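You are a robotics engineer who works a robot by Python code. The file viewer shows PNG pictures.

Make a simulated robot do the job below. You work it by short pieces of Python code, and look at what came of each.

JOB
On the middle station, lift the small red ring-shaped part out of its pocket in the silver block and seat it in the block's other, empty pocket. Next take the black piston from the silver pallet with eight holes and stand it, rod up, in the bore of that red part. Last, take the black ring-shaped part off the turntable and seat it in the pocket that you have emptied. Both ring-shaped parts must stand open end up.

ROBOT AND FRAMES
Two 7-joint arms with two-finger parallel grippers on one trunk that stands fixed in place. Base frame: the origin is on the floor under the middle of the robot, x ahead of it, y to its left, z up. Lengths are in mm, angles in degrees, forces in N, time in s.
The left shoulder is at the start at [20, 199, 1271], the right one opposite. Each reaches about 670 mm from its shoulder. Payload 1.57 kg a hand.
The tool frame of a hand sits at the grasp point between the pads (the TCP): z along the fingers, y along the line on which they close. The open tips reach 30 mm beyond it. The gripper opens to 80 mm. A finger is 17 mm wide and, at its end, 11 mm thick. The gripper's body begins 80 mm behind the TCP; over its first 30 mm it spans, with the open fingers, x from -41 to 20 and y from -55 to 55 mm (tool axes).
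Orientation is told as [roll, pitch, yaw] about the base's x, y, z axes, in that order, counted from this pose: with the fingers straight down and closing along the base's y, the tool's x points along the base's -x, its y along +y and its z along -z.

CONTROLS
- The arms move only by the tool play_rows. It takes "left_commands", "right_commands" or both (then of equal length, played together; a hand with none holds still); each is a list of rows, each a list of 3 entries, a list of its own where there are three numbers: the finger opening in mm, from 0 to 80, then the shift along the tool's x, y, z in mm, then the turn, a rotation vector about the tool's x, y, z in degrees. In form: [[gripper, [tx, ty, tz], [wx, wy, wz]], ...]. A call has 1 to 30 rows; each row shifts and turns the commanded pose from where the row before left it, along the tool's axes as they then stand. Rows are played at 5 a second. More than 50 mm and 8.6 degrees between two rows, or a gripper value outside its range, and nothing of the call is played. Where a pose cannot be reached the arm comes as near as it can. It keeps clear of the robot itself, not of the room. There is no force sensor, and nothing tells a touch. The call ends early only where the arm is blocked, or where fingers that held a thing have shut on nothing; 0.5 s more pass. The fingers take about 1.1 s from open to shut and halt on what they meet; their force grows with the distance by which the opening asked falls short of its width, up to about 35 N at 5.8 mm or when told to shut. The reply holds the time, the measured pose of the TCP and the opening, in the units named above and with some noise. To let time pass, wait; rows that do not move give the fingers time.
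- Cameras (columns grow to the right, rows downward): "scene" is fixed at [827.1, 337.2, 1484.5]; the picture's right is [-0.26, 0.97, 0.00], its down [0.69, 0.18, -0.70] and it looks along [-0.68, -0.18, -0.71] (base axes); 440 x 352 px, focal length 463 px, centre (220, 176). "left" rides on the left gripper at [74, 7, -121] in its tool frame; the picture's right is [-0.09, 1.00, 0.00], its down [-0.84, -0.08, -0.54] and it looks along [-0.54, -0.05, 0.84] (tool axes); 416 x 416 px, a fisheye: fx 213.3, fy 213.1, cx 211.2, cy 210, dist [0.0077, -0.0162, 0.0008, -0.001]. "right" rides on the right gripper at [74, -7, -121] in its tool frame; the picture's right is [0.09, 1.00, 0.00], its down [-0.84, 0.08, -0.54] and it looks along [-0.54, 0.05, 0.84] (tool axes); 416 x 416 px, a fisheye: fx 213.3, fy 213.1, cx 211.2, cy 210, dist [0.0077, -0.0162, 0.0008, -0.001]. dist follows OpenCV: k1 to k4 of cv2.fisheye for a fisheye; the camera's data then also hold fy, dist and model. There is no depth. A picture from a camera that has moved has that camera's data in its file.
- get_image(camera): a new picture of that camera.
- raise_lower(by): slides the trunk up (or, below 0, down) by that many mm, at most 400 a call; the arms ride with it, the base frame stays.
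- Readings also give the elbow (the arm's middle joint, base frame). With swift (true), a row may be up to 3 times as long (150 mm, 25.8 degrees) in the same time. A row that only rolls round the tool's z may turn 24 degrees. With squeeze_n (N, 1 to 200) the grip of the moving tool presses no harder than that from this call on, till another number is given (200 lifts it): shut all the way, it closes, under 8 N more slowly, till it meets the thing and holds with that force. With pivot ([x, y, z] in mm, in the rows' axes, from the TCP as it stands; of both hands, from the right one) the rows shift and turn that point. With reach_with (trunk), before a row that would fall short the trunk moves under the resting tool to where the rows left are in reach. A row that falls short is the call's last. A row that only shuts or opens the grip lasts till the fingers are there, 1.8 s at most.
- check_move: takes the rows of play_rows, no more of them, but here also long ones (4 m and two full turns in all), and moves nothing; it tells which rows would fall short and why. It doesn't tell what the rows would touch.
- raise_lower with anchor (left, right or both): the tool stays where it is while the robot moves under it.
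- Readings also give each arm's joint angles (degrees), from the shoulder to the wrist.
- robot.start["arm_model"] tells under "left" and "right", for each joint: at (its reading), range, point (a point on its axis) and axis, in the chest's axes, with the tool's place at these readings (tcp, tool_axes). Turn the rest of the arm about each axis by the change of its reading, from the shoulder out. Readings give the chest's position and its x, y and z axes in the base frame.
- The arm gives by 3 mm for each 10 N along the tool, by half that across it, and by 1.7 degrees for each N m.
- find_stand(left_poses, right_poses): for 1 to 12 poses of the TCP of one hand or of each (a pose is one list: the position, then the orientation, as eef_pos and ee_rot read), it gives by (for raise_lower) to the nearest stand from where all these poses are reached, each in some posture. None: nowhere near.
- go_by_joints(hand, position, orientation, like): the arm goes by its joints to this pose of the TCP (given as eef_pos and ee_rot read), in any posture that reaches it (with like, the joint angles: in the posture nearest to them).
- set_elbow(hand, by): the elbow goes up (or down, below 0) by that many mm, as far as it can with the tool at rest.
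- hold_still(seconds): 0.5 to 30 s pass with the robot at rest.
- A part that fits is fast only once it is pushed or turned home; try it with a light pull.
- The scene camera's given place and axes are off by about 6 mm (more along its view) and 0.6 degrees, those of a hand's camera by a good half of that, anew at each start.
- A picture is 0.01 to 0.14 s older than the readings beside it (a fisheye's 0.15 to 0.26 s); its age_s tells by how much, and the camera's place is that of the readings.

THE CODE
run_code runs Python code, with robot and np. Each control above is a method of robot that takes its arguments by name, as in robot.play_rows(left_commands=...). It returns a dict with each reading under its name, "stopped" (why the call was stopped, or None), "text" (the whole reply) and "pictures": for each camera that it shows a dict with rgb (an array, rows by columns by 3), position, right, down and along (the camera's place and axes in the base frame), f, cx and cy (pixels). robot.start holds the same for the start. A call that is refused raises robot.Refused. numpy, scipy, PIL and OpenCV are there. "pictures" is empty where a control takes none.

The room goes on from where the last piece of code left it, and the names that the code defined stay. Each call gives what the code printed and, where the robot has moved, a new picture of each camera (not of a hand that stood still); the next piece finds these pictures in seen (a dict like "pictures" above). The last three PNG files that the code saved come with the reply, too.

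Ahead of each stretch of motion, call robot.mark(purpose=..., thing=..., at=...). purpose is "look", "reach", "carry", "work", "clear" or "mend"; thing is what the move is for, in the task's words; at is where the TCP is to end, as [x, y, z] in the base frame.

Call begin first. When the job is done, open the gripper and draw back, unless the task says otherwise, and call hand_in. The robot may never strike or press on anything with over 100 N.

Request:
begin()

```text
The code runs in /workdir/runs/start0.
clock: 0.0
left_eef_pos: [310.2, 384.2, 1109.7]
left_ee_rot: [-0.1, 0.0, 0.0]
left_finger_gap: 79.8
left_joint angles: [52.4, 69.4, -29.7, 95.8, 79.0, -115.2, 17.2]
left_elbow: [110.9, 416.4, 1229.8]
right_eef_pos: [366.4, 35.5, 1165.1]
right_ee_rot: [-0.1, 0.0, 0.0]
right_finger_gap: 80.1
right_joint angles: [90.9, -10.6, -59.5, 55.4, 72.4, -115.2, 62.2]
right_elbow: [252.3, -131.0, 1286.0]
trunk travel left (down, up): [-646.0, 594.0]
chest position: [0.5, 0.9, 1270.7]
chest axes: [[1.0, 0.0, 0.0], [0.0, 1.0, 0.0], [0.0, 0.0, 1.0]]
at 0 s; pictures: scene, right, left
```

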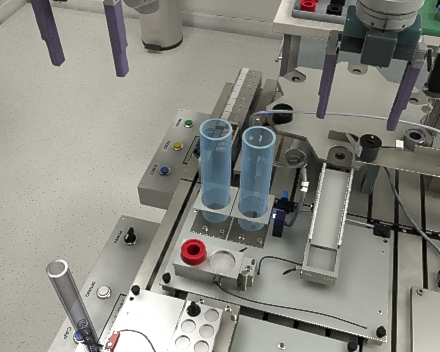

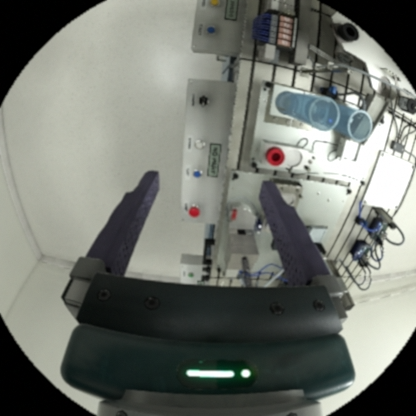

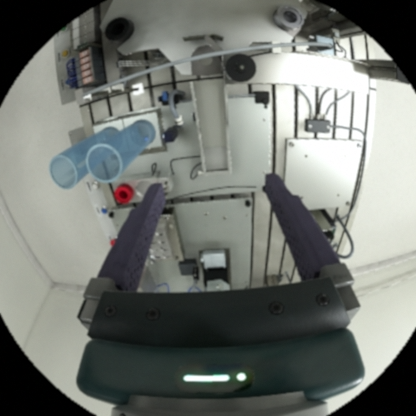

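```python
import cv2, numpy as np
from PIL import Image
S=robot.start
print(S.keys())
for k,v in S['pictures'].items():
    print(k,{a:(b if a!='rgb' else b.shape) for a,b in v.items()})
print(S['arm_model'])
def up(p,name,s=3,box=None):
    im=p['rgb'] if isinstance(p,dict) else p
    im=np.asarray(im).astype(np.uint8)
    if box: im=im[box[1]:box[3],box[0]:box[2]]
    im=cv2.resize(im,None,fx=s,fy=s,interpolation=cv2.INTER_CUBIC)
    Image.fromarray(im).save(name)
for k in ['scene','left','right']:
    up(S['pictures'][k],k+'0.png',3)
```

```text
dict_keys(['stopped', 'text', 'clock', 'left_eef_pos', 'left_ee_rot', 'left_finger_gap', 'left_joint angles', 'left_elbow', 'right_eef_pos', 'right_ee_rot', 'right_finger_gap', 'right_joint angles', 'right_elbow', 'trunk travel left (down, up)', 'chest position', 'chest axes', 'pictures', 'arm_model'])
scene {'position': array([ 827.1,  337.2, 1484.5]), 'right': array([-0.2581,  0.9661,  0.    ]), 'down': array([ 0.6899,  0.1843, -0.7001]), 'along': array([-0.6763, -0.1807, -0.7141]), 'f': 463.3, 'cx': 220.0, 'cy': 176.0, 'age_s': 0.016, 'rgb': (352, 440, 3)}
right {'position': array([ 293.7,   28.1, 1285.4]), 'right': array([-9.230e-02,  9.957e-01, -4.000e-04]), 'down': array([0.8371, 0.0778, 0.5415]), 'along': array([ 0.5391,  0.0497, -0.8408]), 'f': 213.3, 'cx': 211.2, 'cy': 210.0, 'fy': 213.1, 'dist': array([ 0.0077, -0.0162,  0.0008, -0.001 ]), 'model': 'fisheye', 'age_s': 0.191, 'rgb': (416, 416, 3)}
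left {'position': array([ 236.3,  389.7, 1230.2]), 'right': array([9.220e-02, 9.958e-01, 3.000e-04]), 'down': array([ 0.8359, -0.0776,  0.5433]), 'along': array([ 0.541 , -0.0498, -0.8396]), 'f': 213.3, 'cx': 211.2, 'cy': 210.0, 'fy': 213.1, 'dist': array([ 0.0077, -0.0162,  0.0008, -0.001 ]), 'model': 'fisheye', 'age_s': 0.166, 'rgb': (416, 416, 3)}
{'left': {'at': [52.44, 69.43, -29.7, 95.76, 79.02, -115.17, 17.18], 'range': [[-66.0, 170.0], [-23.0, 147.0], [-147.0, 147.0], [2.0, 144.0], [-164.0, 164.0], [-115.0, 115.0], [-172.0, 172.0]], 'point': [[20.0, 137.8, 0.0], [20.0, 198.9, 0.0], [40.0, 266.1, -15.4], [110.1, 418.3, -40.6], [180.9, 423.4, -15.1], [310.7, 383.3, 48.8], [310.7, 383.3, -6.2]], 'axis': [[0.0, -1.0, 0.0], [0.6096, 0.0, 0.7927], [-0.2786, -0.9362, 0.2142], [0.3426, -0.3053, -0.8885], [-0.8647, 0.2672, -0.4252], [-0.2952, -0.9554, 0.0], [0.0, 0.0, 1.0]], 'slides': [False, False, False, False, False, False, False], 'tcp': [310.7, 383.3, -161.2], 'tool_axes': [[-1.0, -0.0001, 0.0], [-0.0001, 1.0, 0.0], [0.0, 0.0, -1.0]]}, 'right': {'at': [90.93, -10.58, -59.51, 55.35, 72.4, -115.17, 62.22], 'range': [[-66.0, 170.0], [-23.0, 147.0], [-147.0, 147.0], [2.0, 144.0], [-164.0, 164.0], [-115.0, 115.0], [-172.0, 172.0]], 'point': [[20.0, -137.8, 0.0], [20.0, -198.9, 0.0], [90.5, -185.8, 1.1], [250.7, -132.8, 17.0], [304.2, -84.9, 39.9], [367.6, 35.4, 103.6], [367.5, 35.4, 48.6]], 'axis': [[0.0, -1.0, 0.0], [0.0163, 0.0, -0.9999], [0.9829, 0.1836, 0.016], [0.0791, -0.4988, 0.8631], [0.4219, 0.8012, 0.4243], [0.8848, -0.4659, 0.0001], [-0.0004, -0.0009, -1.0]], 'slides': [False, False, False, False, False, False, False], 'tcp': [367.5, 35.2, -106.4], 'tool_axes': [[-1.0, -0.0003, 0.0004], [-0.0003, 1.0, -0.0009], [-0.0004, -0.0009, -1.0]]}}
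at 0 s; pictures: scene0.png, left0.png, right0.png
```

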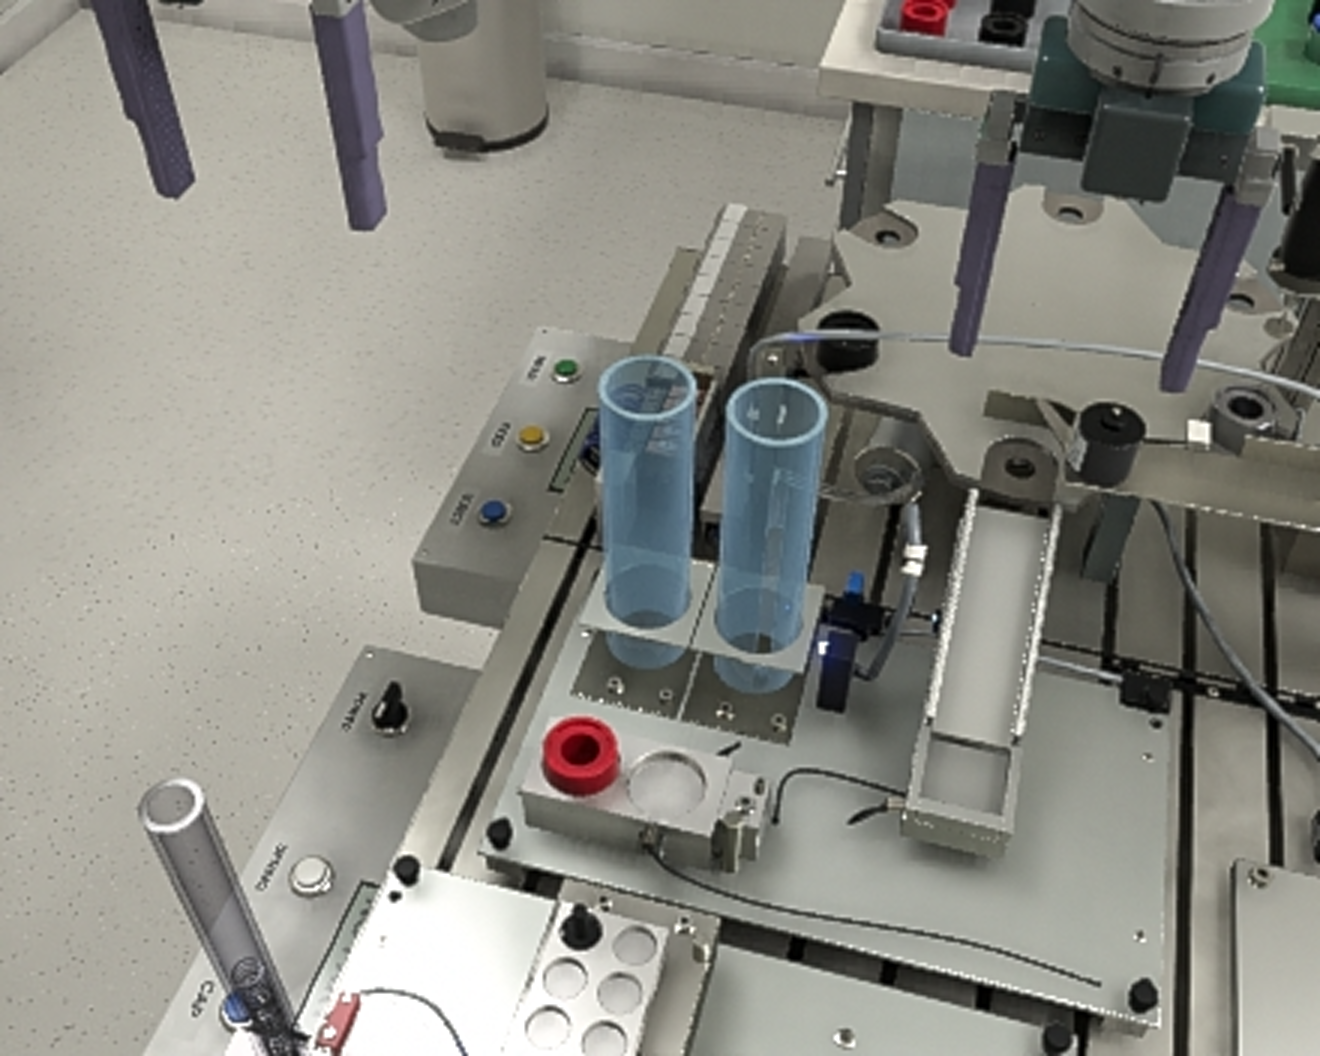

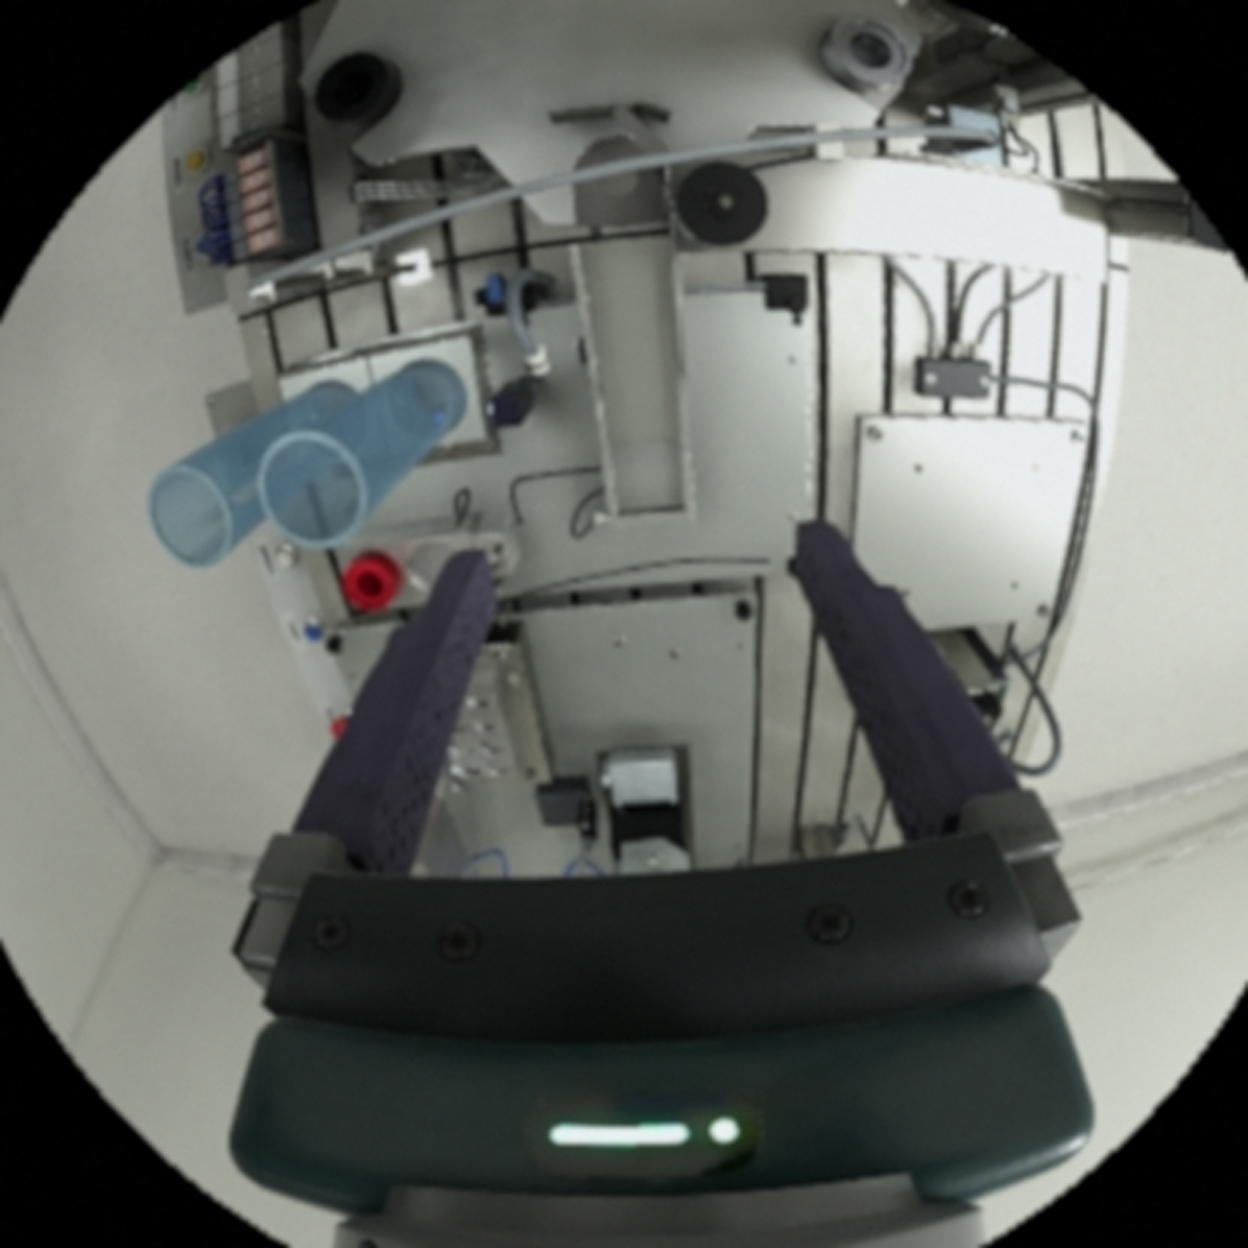

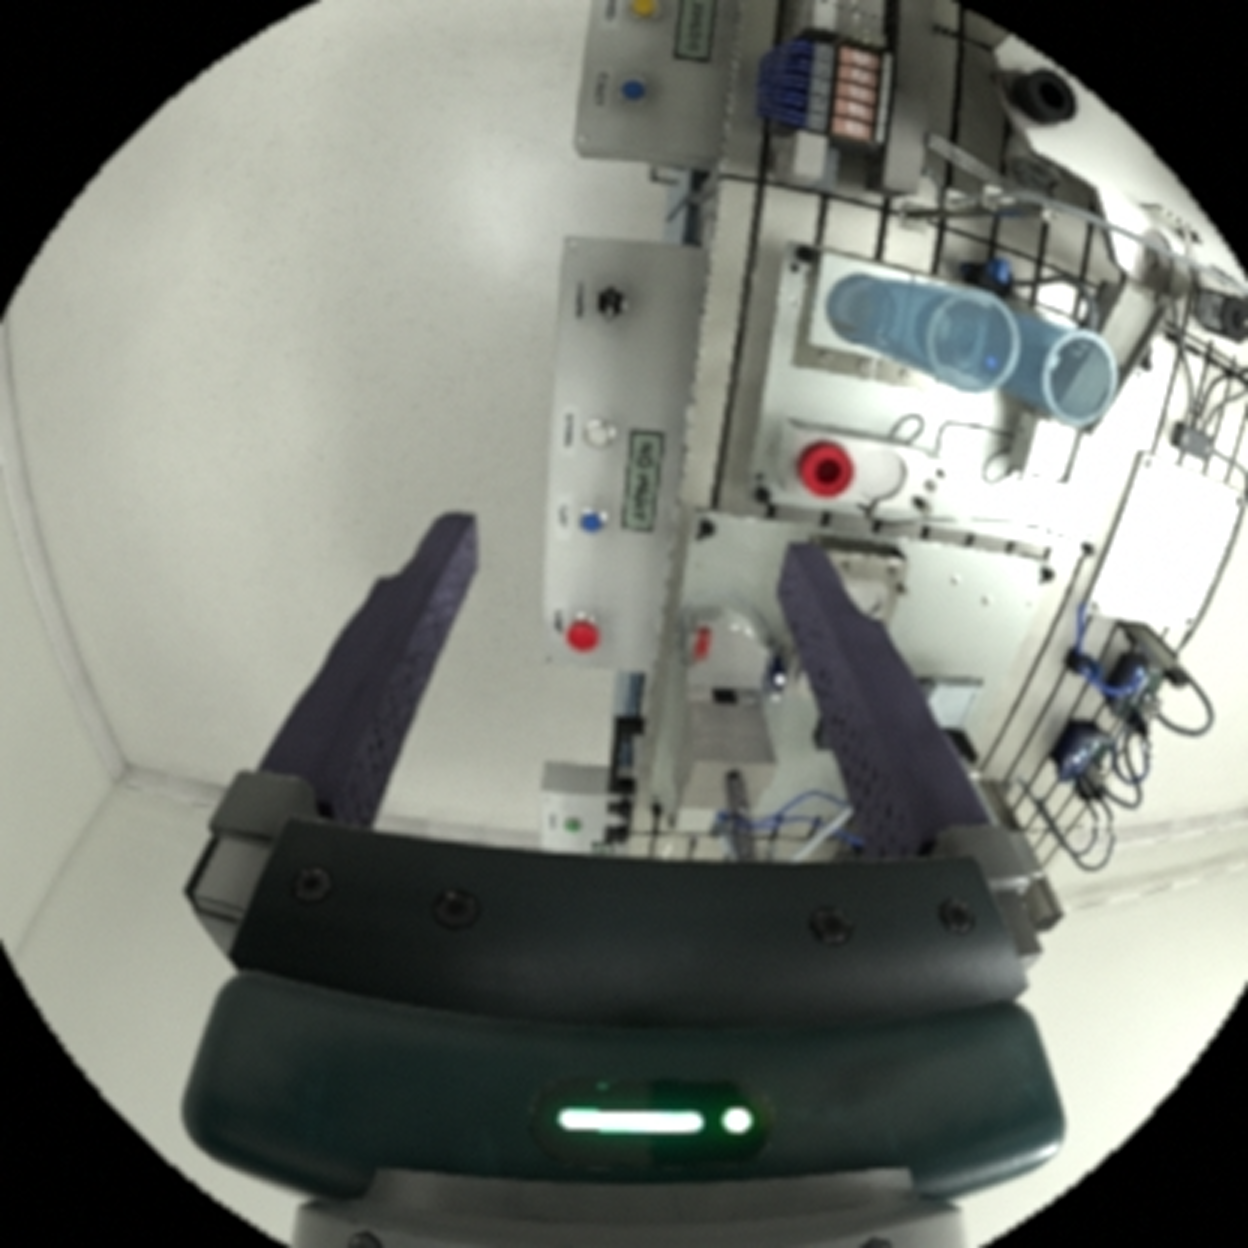

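```python
from scipy.spatial.transform import Rotation as Rot
from scipy.optimize import least_squares
def camR(p): return np.stack([p['right'],p['down'],p['along']],1)
def raycam(p,u,v):
    x=(u-p['cx'])/p['f']; y=(v-p['cy'])/p.get('fy',p['f'])
    if p.get('model')=='fisheye':
        td=np.hypot(x,y); k=p['dist']; t=td
        for _ in range(30):
            t=td/(1+k[0]*t**2+k[1]*t**4+k[2]*t**6+k[3]*t**8)
        s=np.sin(t)/max(td,1e-9)
        d=np.array([x*s,y*s,np.cos(t)])
    else: d=np.array([x,y,1.]); d/=np.linalg.norm(d)
    return d
def ray(p,u,v):
    d=camR(p)@raycam(p,u,v); return np.array(p['position'],float),d/np.linalg.norm(d)
def proj(p,X):
    X=np.asarray(X,float); c=(X-p['position'])@camR(p)
    if p.get('model')=='fisheye':
        r=np.hypot(c[...,0],c[...,1]); t=np.arctan2(r,c[...,2]); k=p['dist']
        td=t*(1+k[0]*t**2+k[1]*t**4+k[2]*t**6+k[3]*t**8); s=td/np.maximum(r,1e-9)
        return np.stack([p['cx']+p['f']*c[...,0]*s,p['cy']+p['fy']*c[...,1]*s],-1)
    return np.stack([p['cx']+p['f']*c[...,0]/c[...,2],p['cy']+p['f']*c[...,1]/c[...,2]],-1)
def tri(obs):
    A=np.zeros((3,3));b=np.zeros(3)
    for p,u,v in obs:
        o,d=ray(p,u,v); M=np.eye(3)-np.outer(d,d); A+=M;b+=M@o
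    X=np.linalg.solve(A,b)
    return X,[np.round(proj(p,X)-[u,v],1) for p,u,v in obs]
def onz(p,u,v,z):
    o,d=ray(p,u,v); return o+d*(z-o[2])/d[2]
def grab(cam,n=6):
    ps=[robot.get_image(camera=cam) for _ in range(n)]
    pp=[r['pictures'][cam] for r in ps]
    p=dict(pp[0]); p['rgb']=np.mean([q['rgb'].astype(float) for q in pp],0)
    for k in ['position','right','down','along']: p[k]=np.mean([q[k] for q in pp],0)
    p['reads']=[{k:v for k,v in r.items() if k!='pictures'} for r in ps]
    return p
P0={c:grab(c) for c in ['scene','left','right']}
print(P0['left']['reads'][0]); print(P0['left']['reads'][1])
def crop(p,name,box,s=8,gamma=1.0,grid=10,pts=None):
    im=np.asarray(p['rgb'],float)[box[1]:box[3],box[0]:box[2]]
    im=255*(im/255)**gamma
    im=np.clip(cv2.resize(im,None,fx=s,fy=s,interpolation=cv2.INTER_CUBIC),0,255).astype(np.uint8).copy()
    if grid:
        for u in range((box[0]//grid+1)*grid,box[2],grid):
            x=int((u-box[0]+.5)*s); cv2.line(im,(x,0),(x,10),(255,255,0),1); cv2.putText(im,str(u),(x-12,22),0,.4,(255,255,0),1)
        for v in range((box[1]//grid+1)*grid,box[3],grid):
            y=int((v-box[1]+.5)*s); cv2.line(im,(0,y),(10,y),(255,255,0),1); cv2.putText(im,str(v),(12,y+4),0,.4,(255,255,0),1)
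    if pts is not None:
        for q in np.reshape(pts,(-1,2)):
            cv2.circle(im,(int(round((q[0]-box[0]+.5)*s-.5)),int(round((q[1]-box[1]+.5)*s-.5))),1,(0,255,0),-1)
    Image.fromarray(im).save(name)
crop(P0['scene'],'a.png',(150,220,290,352),8)
crop(P0['scene'],'b.png',(230,60,440,190),6,0.7)
crop(P0['right'],'c.png',(240,110,340,230),9,1.3)
```

```text
{'stopped': None, 'text': 'taken', 'taken': ''}
{'stopped': None, 'text': 'taken', 'taken': ''}
at 0 s; pictures: a.png, b.png, c.png
```

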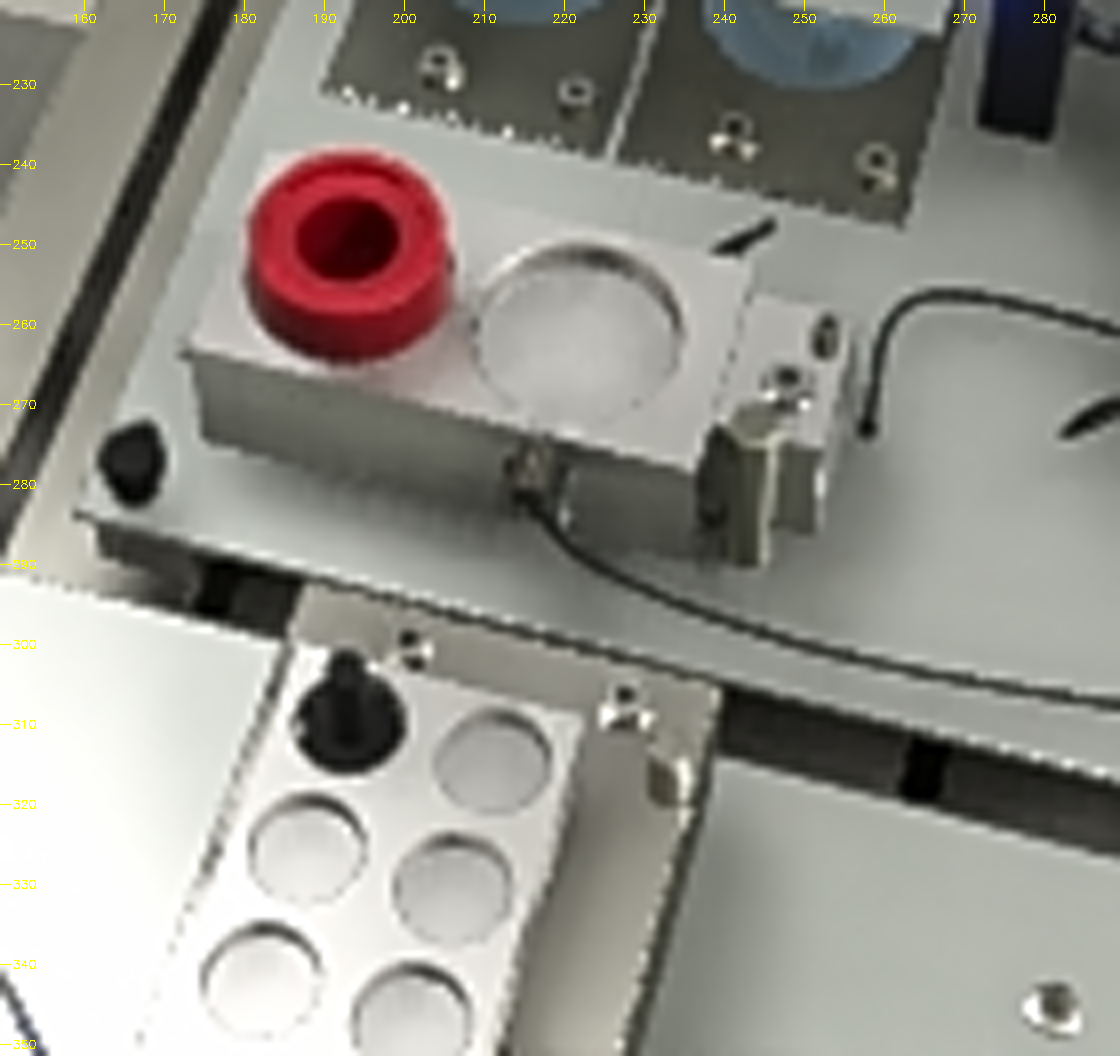

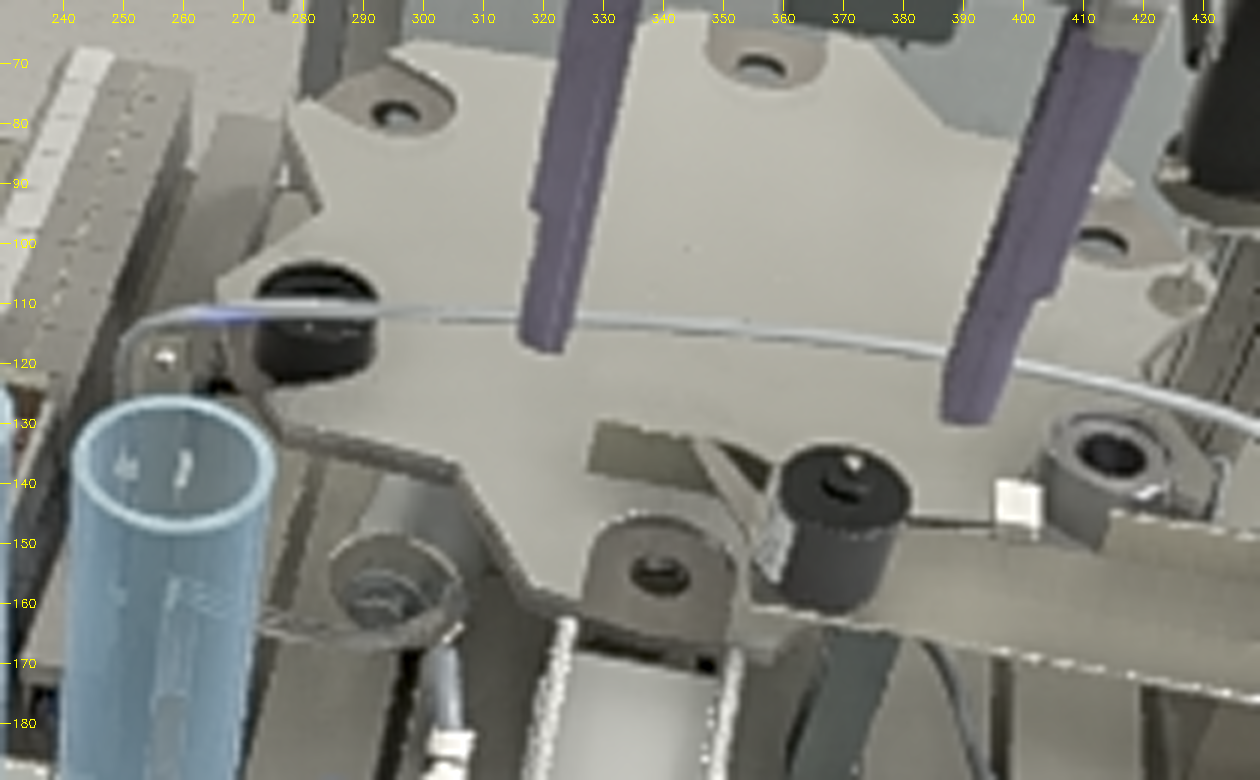

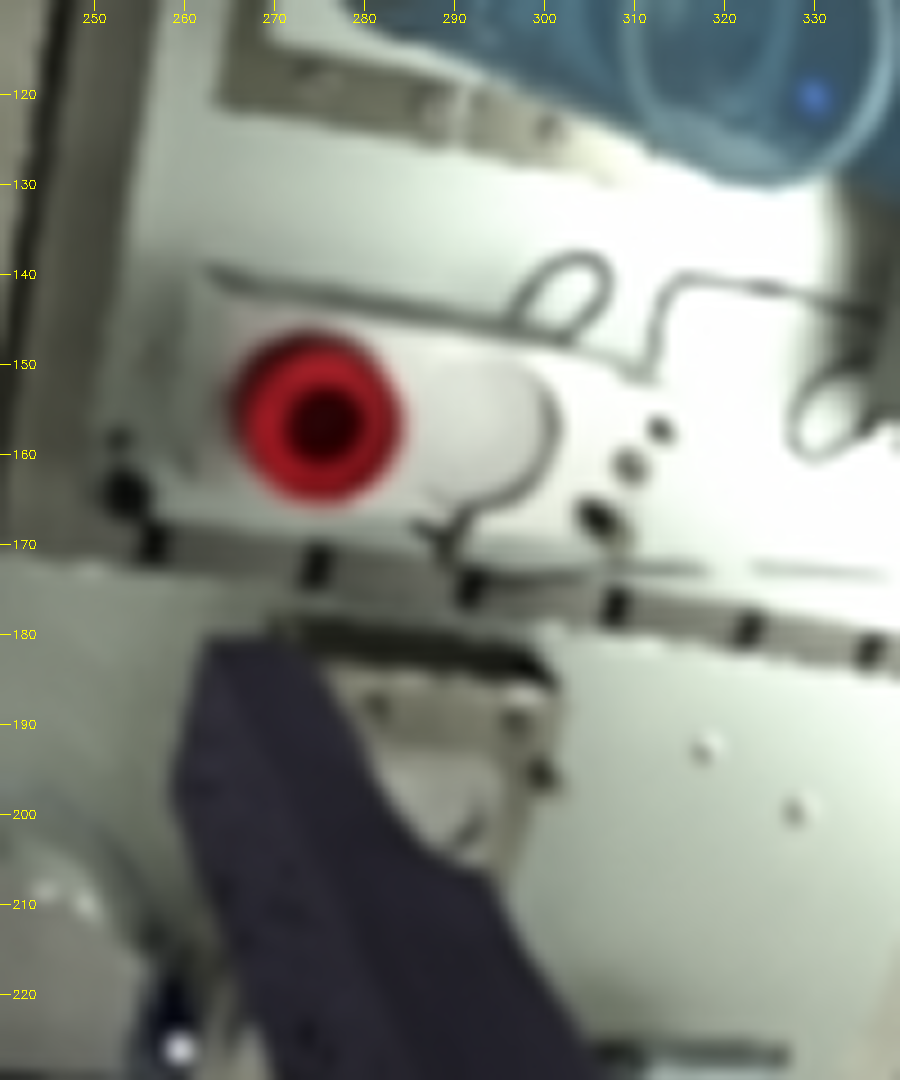

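```python
sc,L,R=P0['scene'],P0['left'],P0['right']
def T3(name,**k):
    obs=[({'s':sc,'l':L,'r':R}[a],(b[0]+.5)/3-.5,(b[1]+.5)/3-.5) for a,b in k.items()]
    X,e=tri(obs); print(name,np.round(X,1),e); return X
T3('red top',s=(580,745),l=(368,585),r=(827,470))
T3('black top',s=(848,329),l=(349,90),r=(1052,96))
T3('tube1 top',s=(647,387),l=(190,515),r=(973,342))
T3('tube2 top',s=(777,411),l=(312,488),r=(1080,378))
T3('blue btn',s=(238,1008),l=(312,632),r=(591,521))
T3('yellow btn',s=(532,435),l=(195,159),r=(644,6))
T3('knob1',s=(407,868),l=(333,642),r=(706,528))
T3('knob2',s=(1057,1036),l=(743,609),r=(1047,574))
T3('knob3',s=(499,830),r=(761,494))
T3('solenoid top',s=(1115,413),l=(725,202))
T3('silver ring',s=(1246,407),l=(872,46),r=(1232,318))
crop(P0['left'],'a.png',(60,0,240,130),7,0.7)
crop(P0['right'],'b.png',(280,0,416,130),8,0.8)
crop(P0['left'],'c.png',(90,160,220,300),8,1.0)
```

```text
red top [415.7 181.3 863.8] [array([-0.4,  3.4]), array([-3.1, -0.5]), array([ 2.6, -0.2])]
black top [119.6 266.4 936.2] [array([-2.4,  5.1]), array([-3. , -1.6]), array([ 4.1, -0.2])]
tube1 top [ 297.   186.4 1015.9] [array([-1. ,  5.3]), array([-4.5, -0. ]), array([ 4.3, -0.9])]
tube2 top [ 297.1  254.5 1015.5] [array([-1.4,  5. ]), array([-4. , -0.1]), array([ 4.2, -0.8])]
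blue btn [539.5  10.2 710.9] [array([2.1, 3. ]), array([-2.4, -0.1]), array([0.7, 0.1])]
yellow btn [ 42.9  18.3 723.4] [array([-0.3,  3.9]), array([-3. ,  0.1]), array([ 2.4, -1.2])]
knob1 [487.2 106.6 821.7] [array([0.6, 3.3]), array([-2.7,  0.2]), array([ 1.7, -0.7])]
knob2 [489.5 446.2 818.8] [array([-1.7,  2.6]), array([-1.1,  0.2]), array([ 1.9, -0.7])]
knob3 [452.1 142.5 828.3] [array([-1.8,  0.5]), array([ 1.2, -0.5])]
solenoid top [215.5 424.8 994.2] [array([-1.1, -0.1]), array([1.7, 0. ])]
silver ring [165.4 491.7 948.8] [array([-10.1,  10. ]), array([-3.9, 20.9]), array([13.8, -9.6])]
at 0 s; pictures: a.png, b.png, c.png
```

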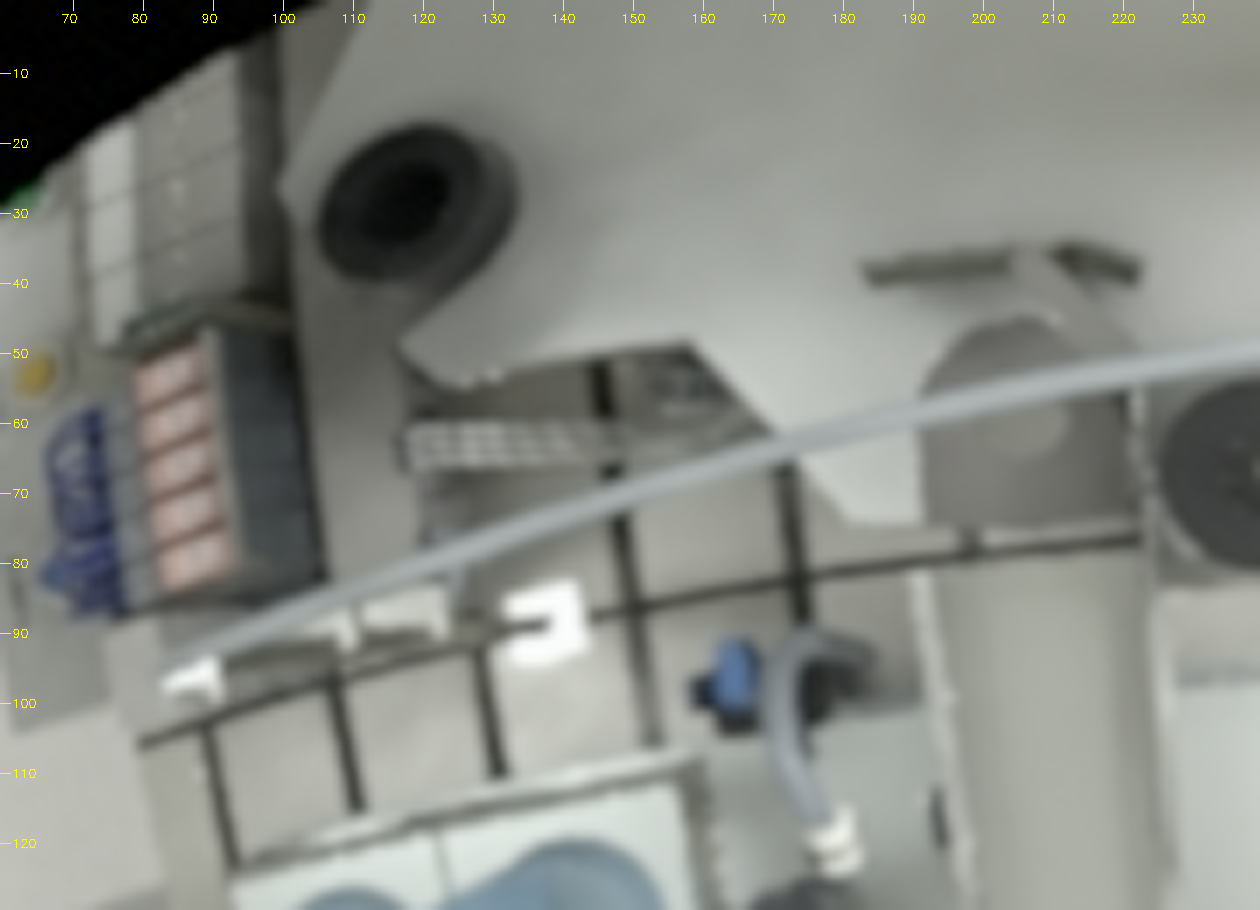

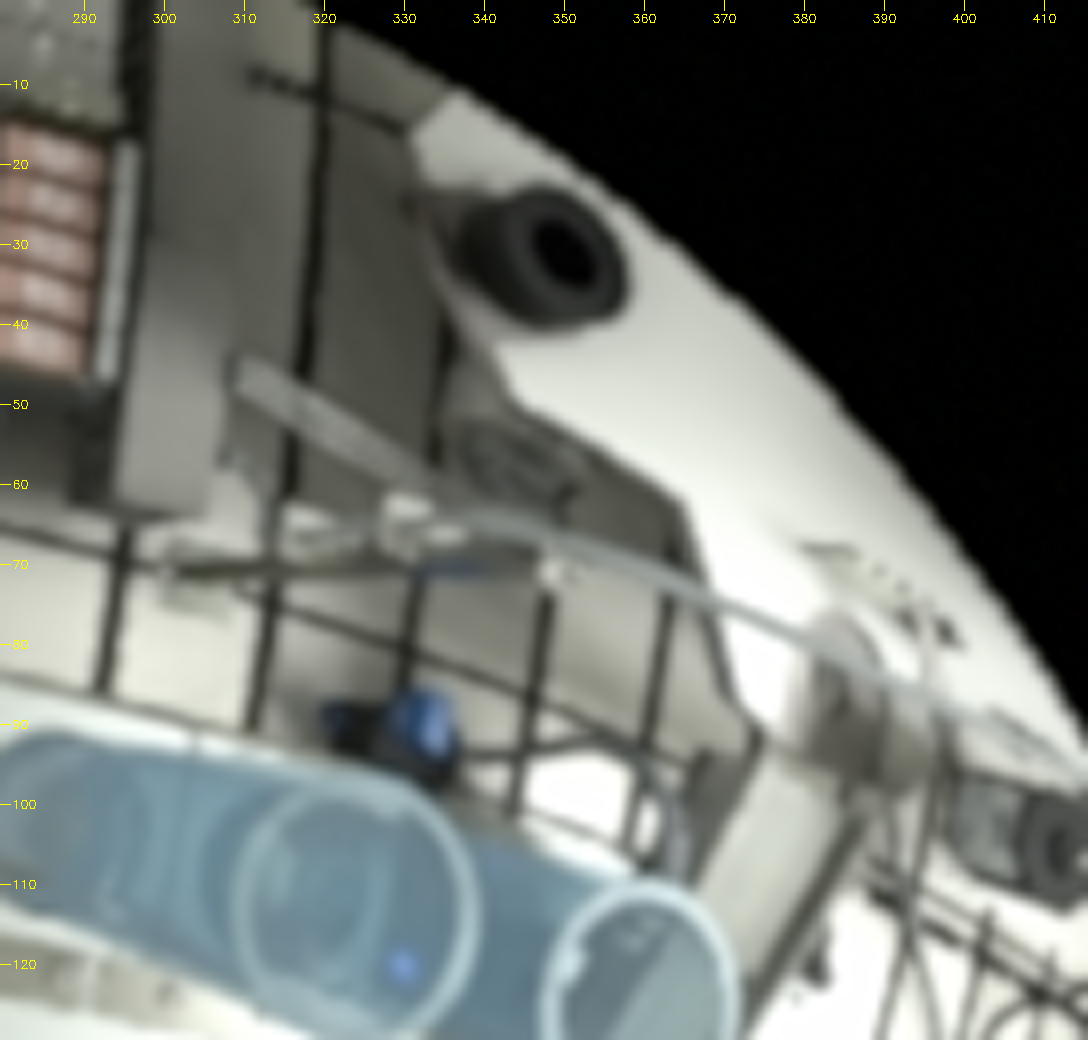

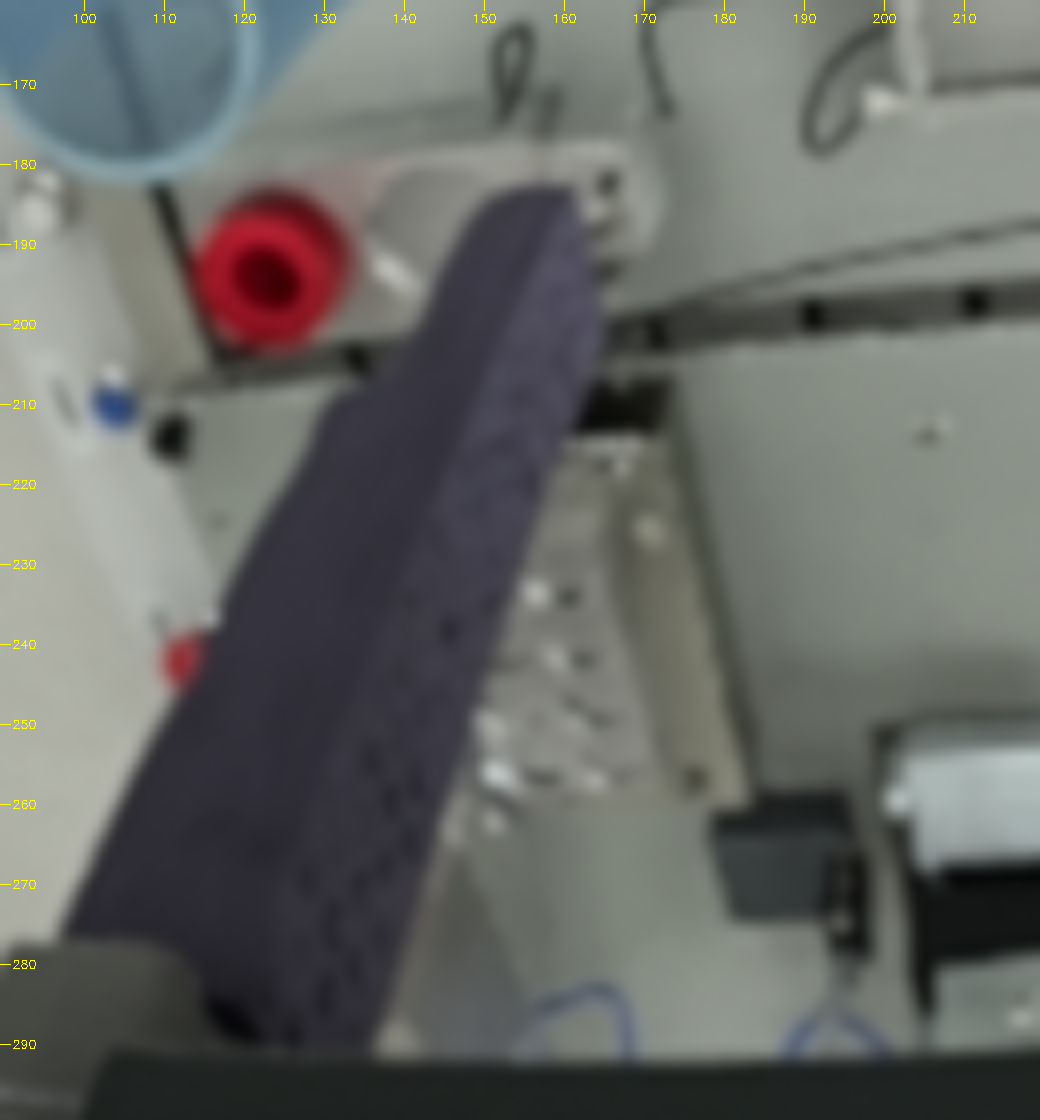

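```python
R0=np.diag([-1.,1,-1])
def Rtool(rpy): return Rot.from_euler('xyz',rpy,degrees=True).as_matrix()@R0
def rpy_of(Rm): return Rot.from_matrix(Rm@R0).as_euler('xyz',degrees=True)
def tips(pos,rpy,gap):
    Rm=Rtool(rpy); out=[]
    for s in (-1,1):
        for x in (-8.5,8.5):
            for y in (gap/2,gap/2+11):
                out.append(np.array(pos)+Rm@[x,s*y,30])
    return np.array(out)
tl=tips([310.7,384.2,1109.6],[0,0,0],80); tr=tips([367,35.7,1164.8],[0,0,0],80)
crop(sc,'a.png',(300,0,440,140),8,0.8,pts=proj(sc,tl))
crop(sc,'b.png',(20,0,200,100),7,0.8,pts=proj(sc,tr))
crop(L,'c.png',(110,150,330,260),6,0.7,pts=proj(L,tl))
for c in P0: print(c,P0[c]['position'],P0[c]['right'],P0[c]['down'],P0[c]['along'])
for i in range(3):
    q=robot.get_image(camera='left')['pictures']['left']; print(q['position'],q['along'])
```

```text
scene [ 827.1  337.2 1484.5] [-0.2581  0.9661  0.    ] [ 0.6899  0.1843 -0.7001] [-0.6763 -0.1807 -0.7141]
left [ 236.3  389.7 1230.2] [9.220e-02 9.958e-01 3.000e-04] [ 0.8359 -0.0776  0.5433] [ 0.541  -0.0498 -0.8396]
right [ 293.7   28.1 1285.4] [-9.230e-02  9.957e-01 -4.000e-04] [0.8371 0.0778 0.5415] [ 0.5391  0.0497 -0.8408]
[ 236.3  389.7 1230.2] [ 0.541  -0.0498 -0.8396]
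[ 236.3  389.7 1230.2] [ 0.541  -0.0498 -0.8396]
[ 236.3  389.7 1230.2] [ 0.541  -0.0498 -0.8396]
at 0 s; pictures: a.png, b.png, c.png
```

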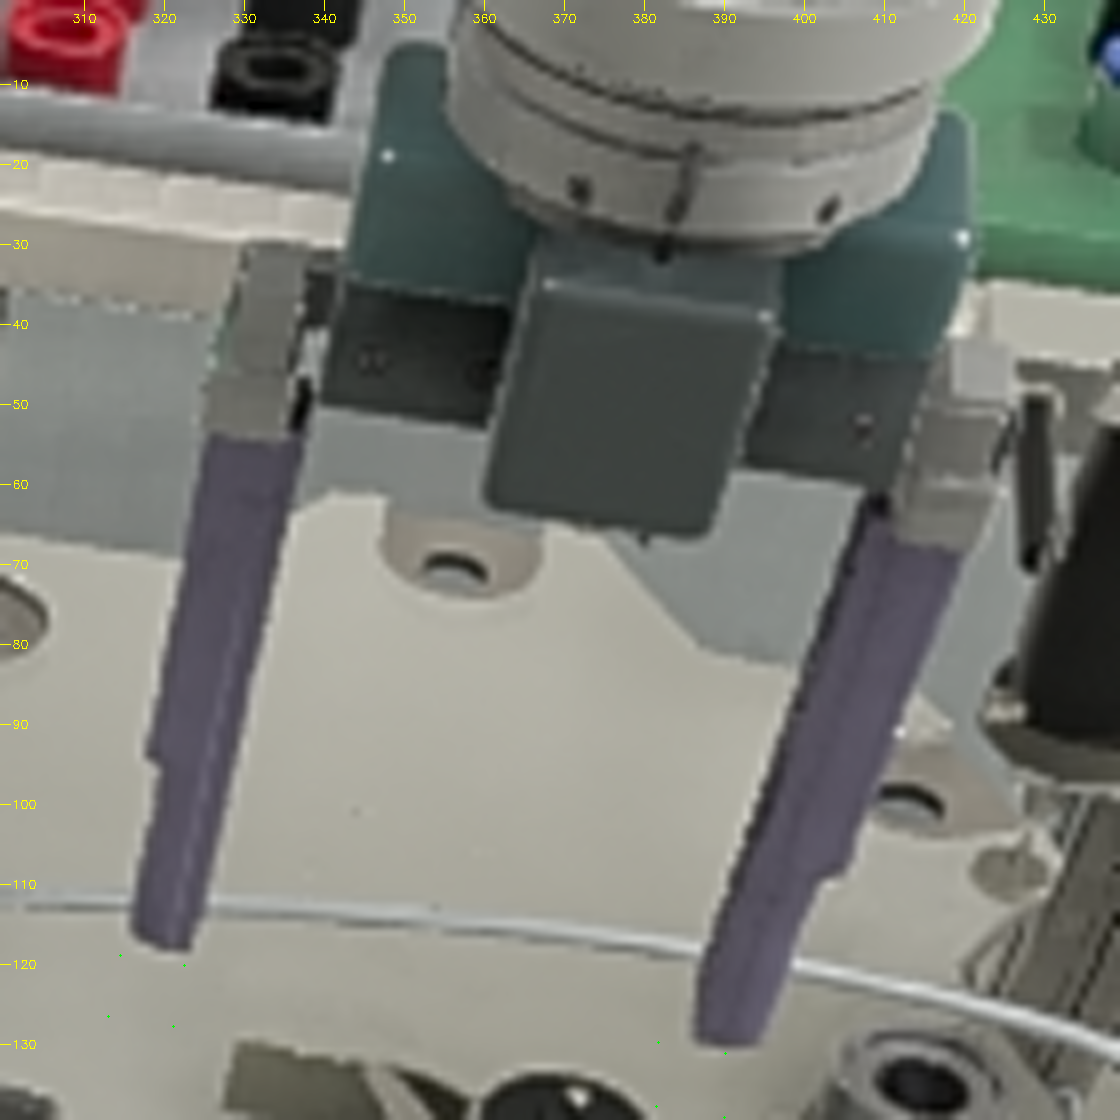

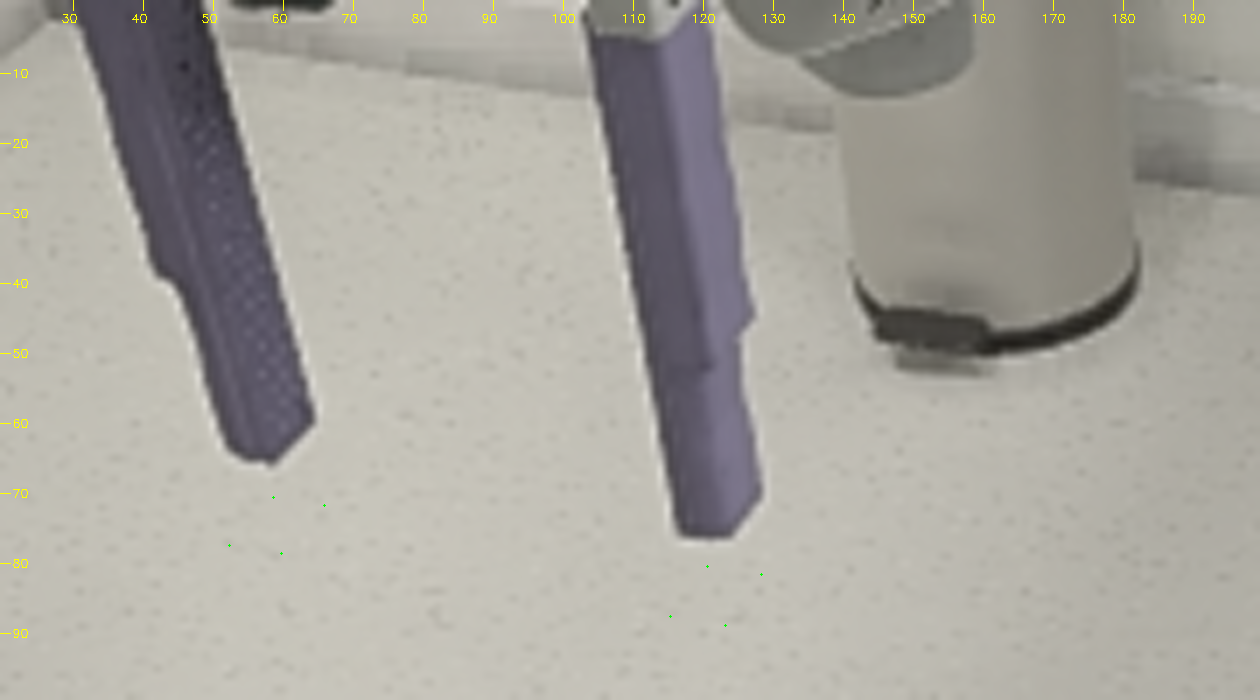

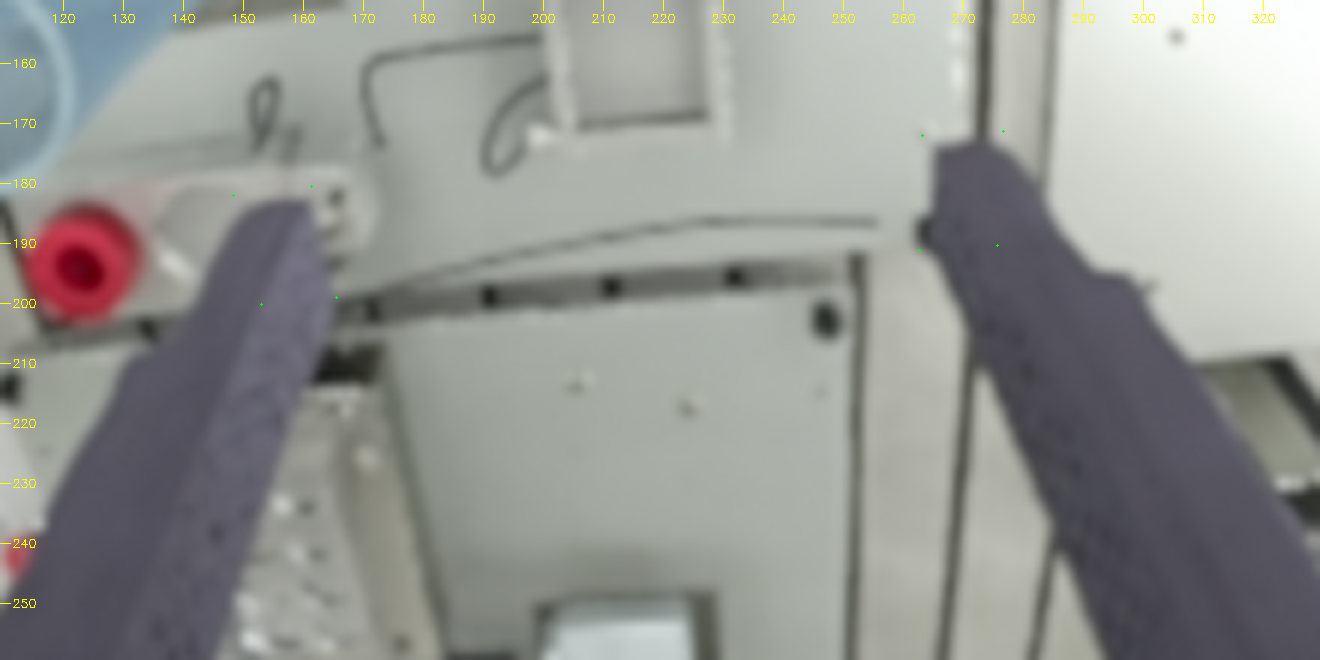

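```python
crop(sc,'a.png',(30,200,220,352),7,1.0)
crop(sc,'b.png',(250,200,440,352),7,1.0)
crop(sc,'c.png',(125,90,315,242),7,1.0)
```

```text
at 0 s; pictures: a.png, b.png, c.png
```

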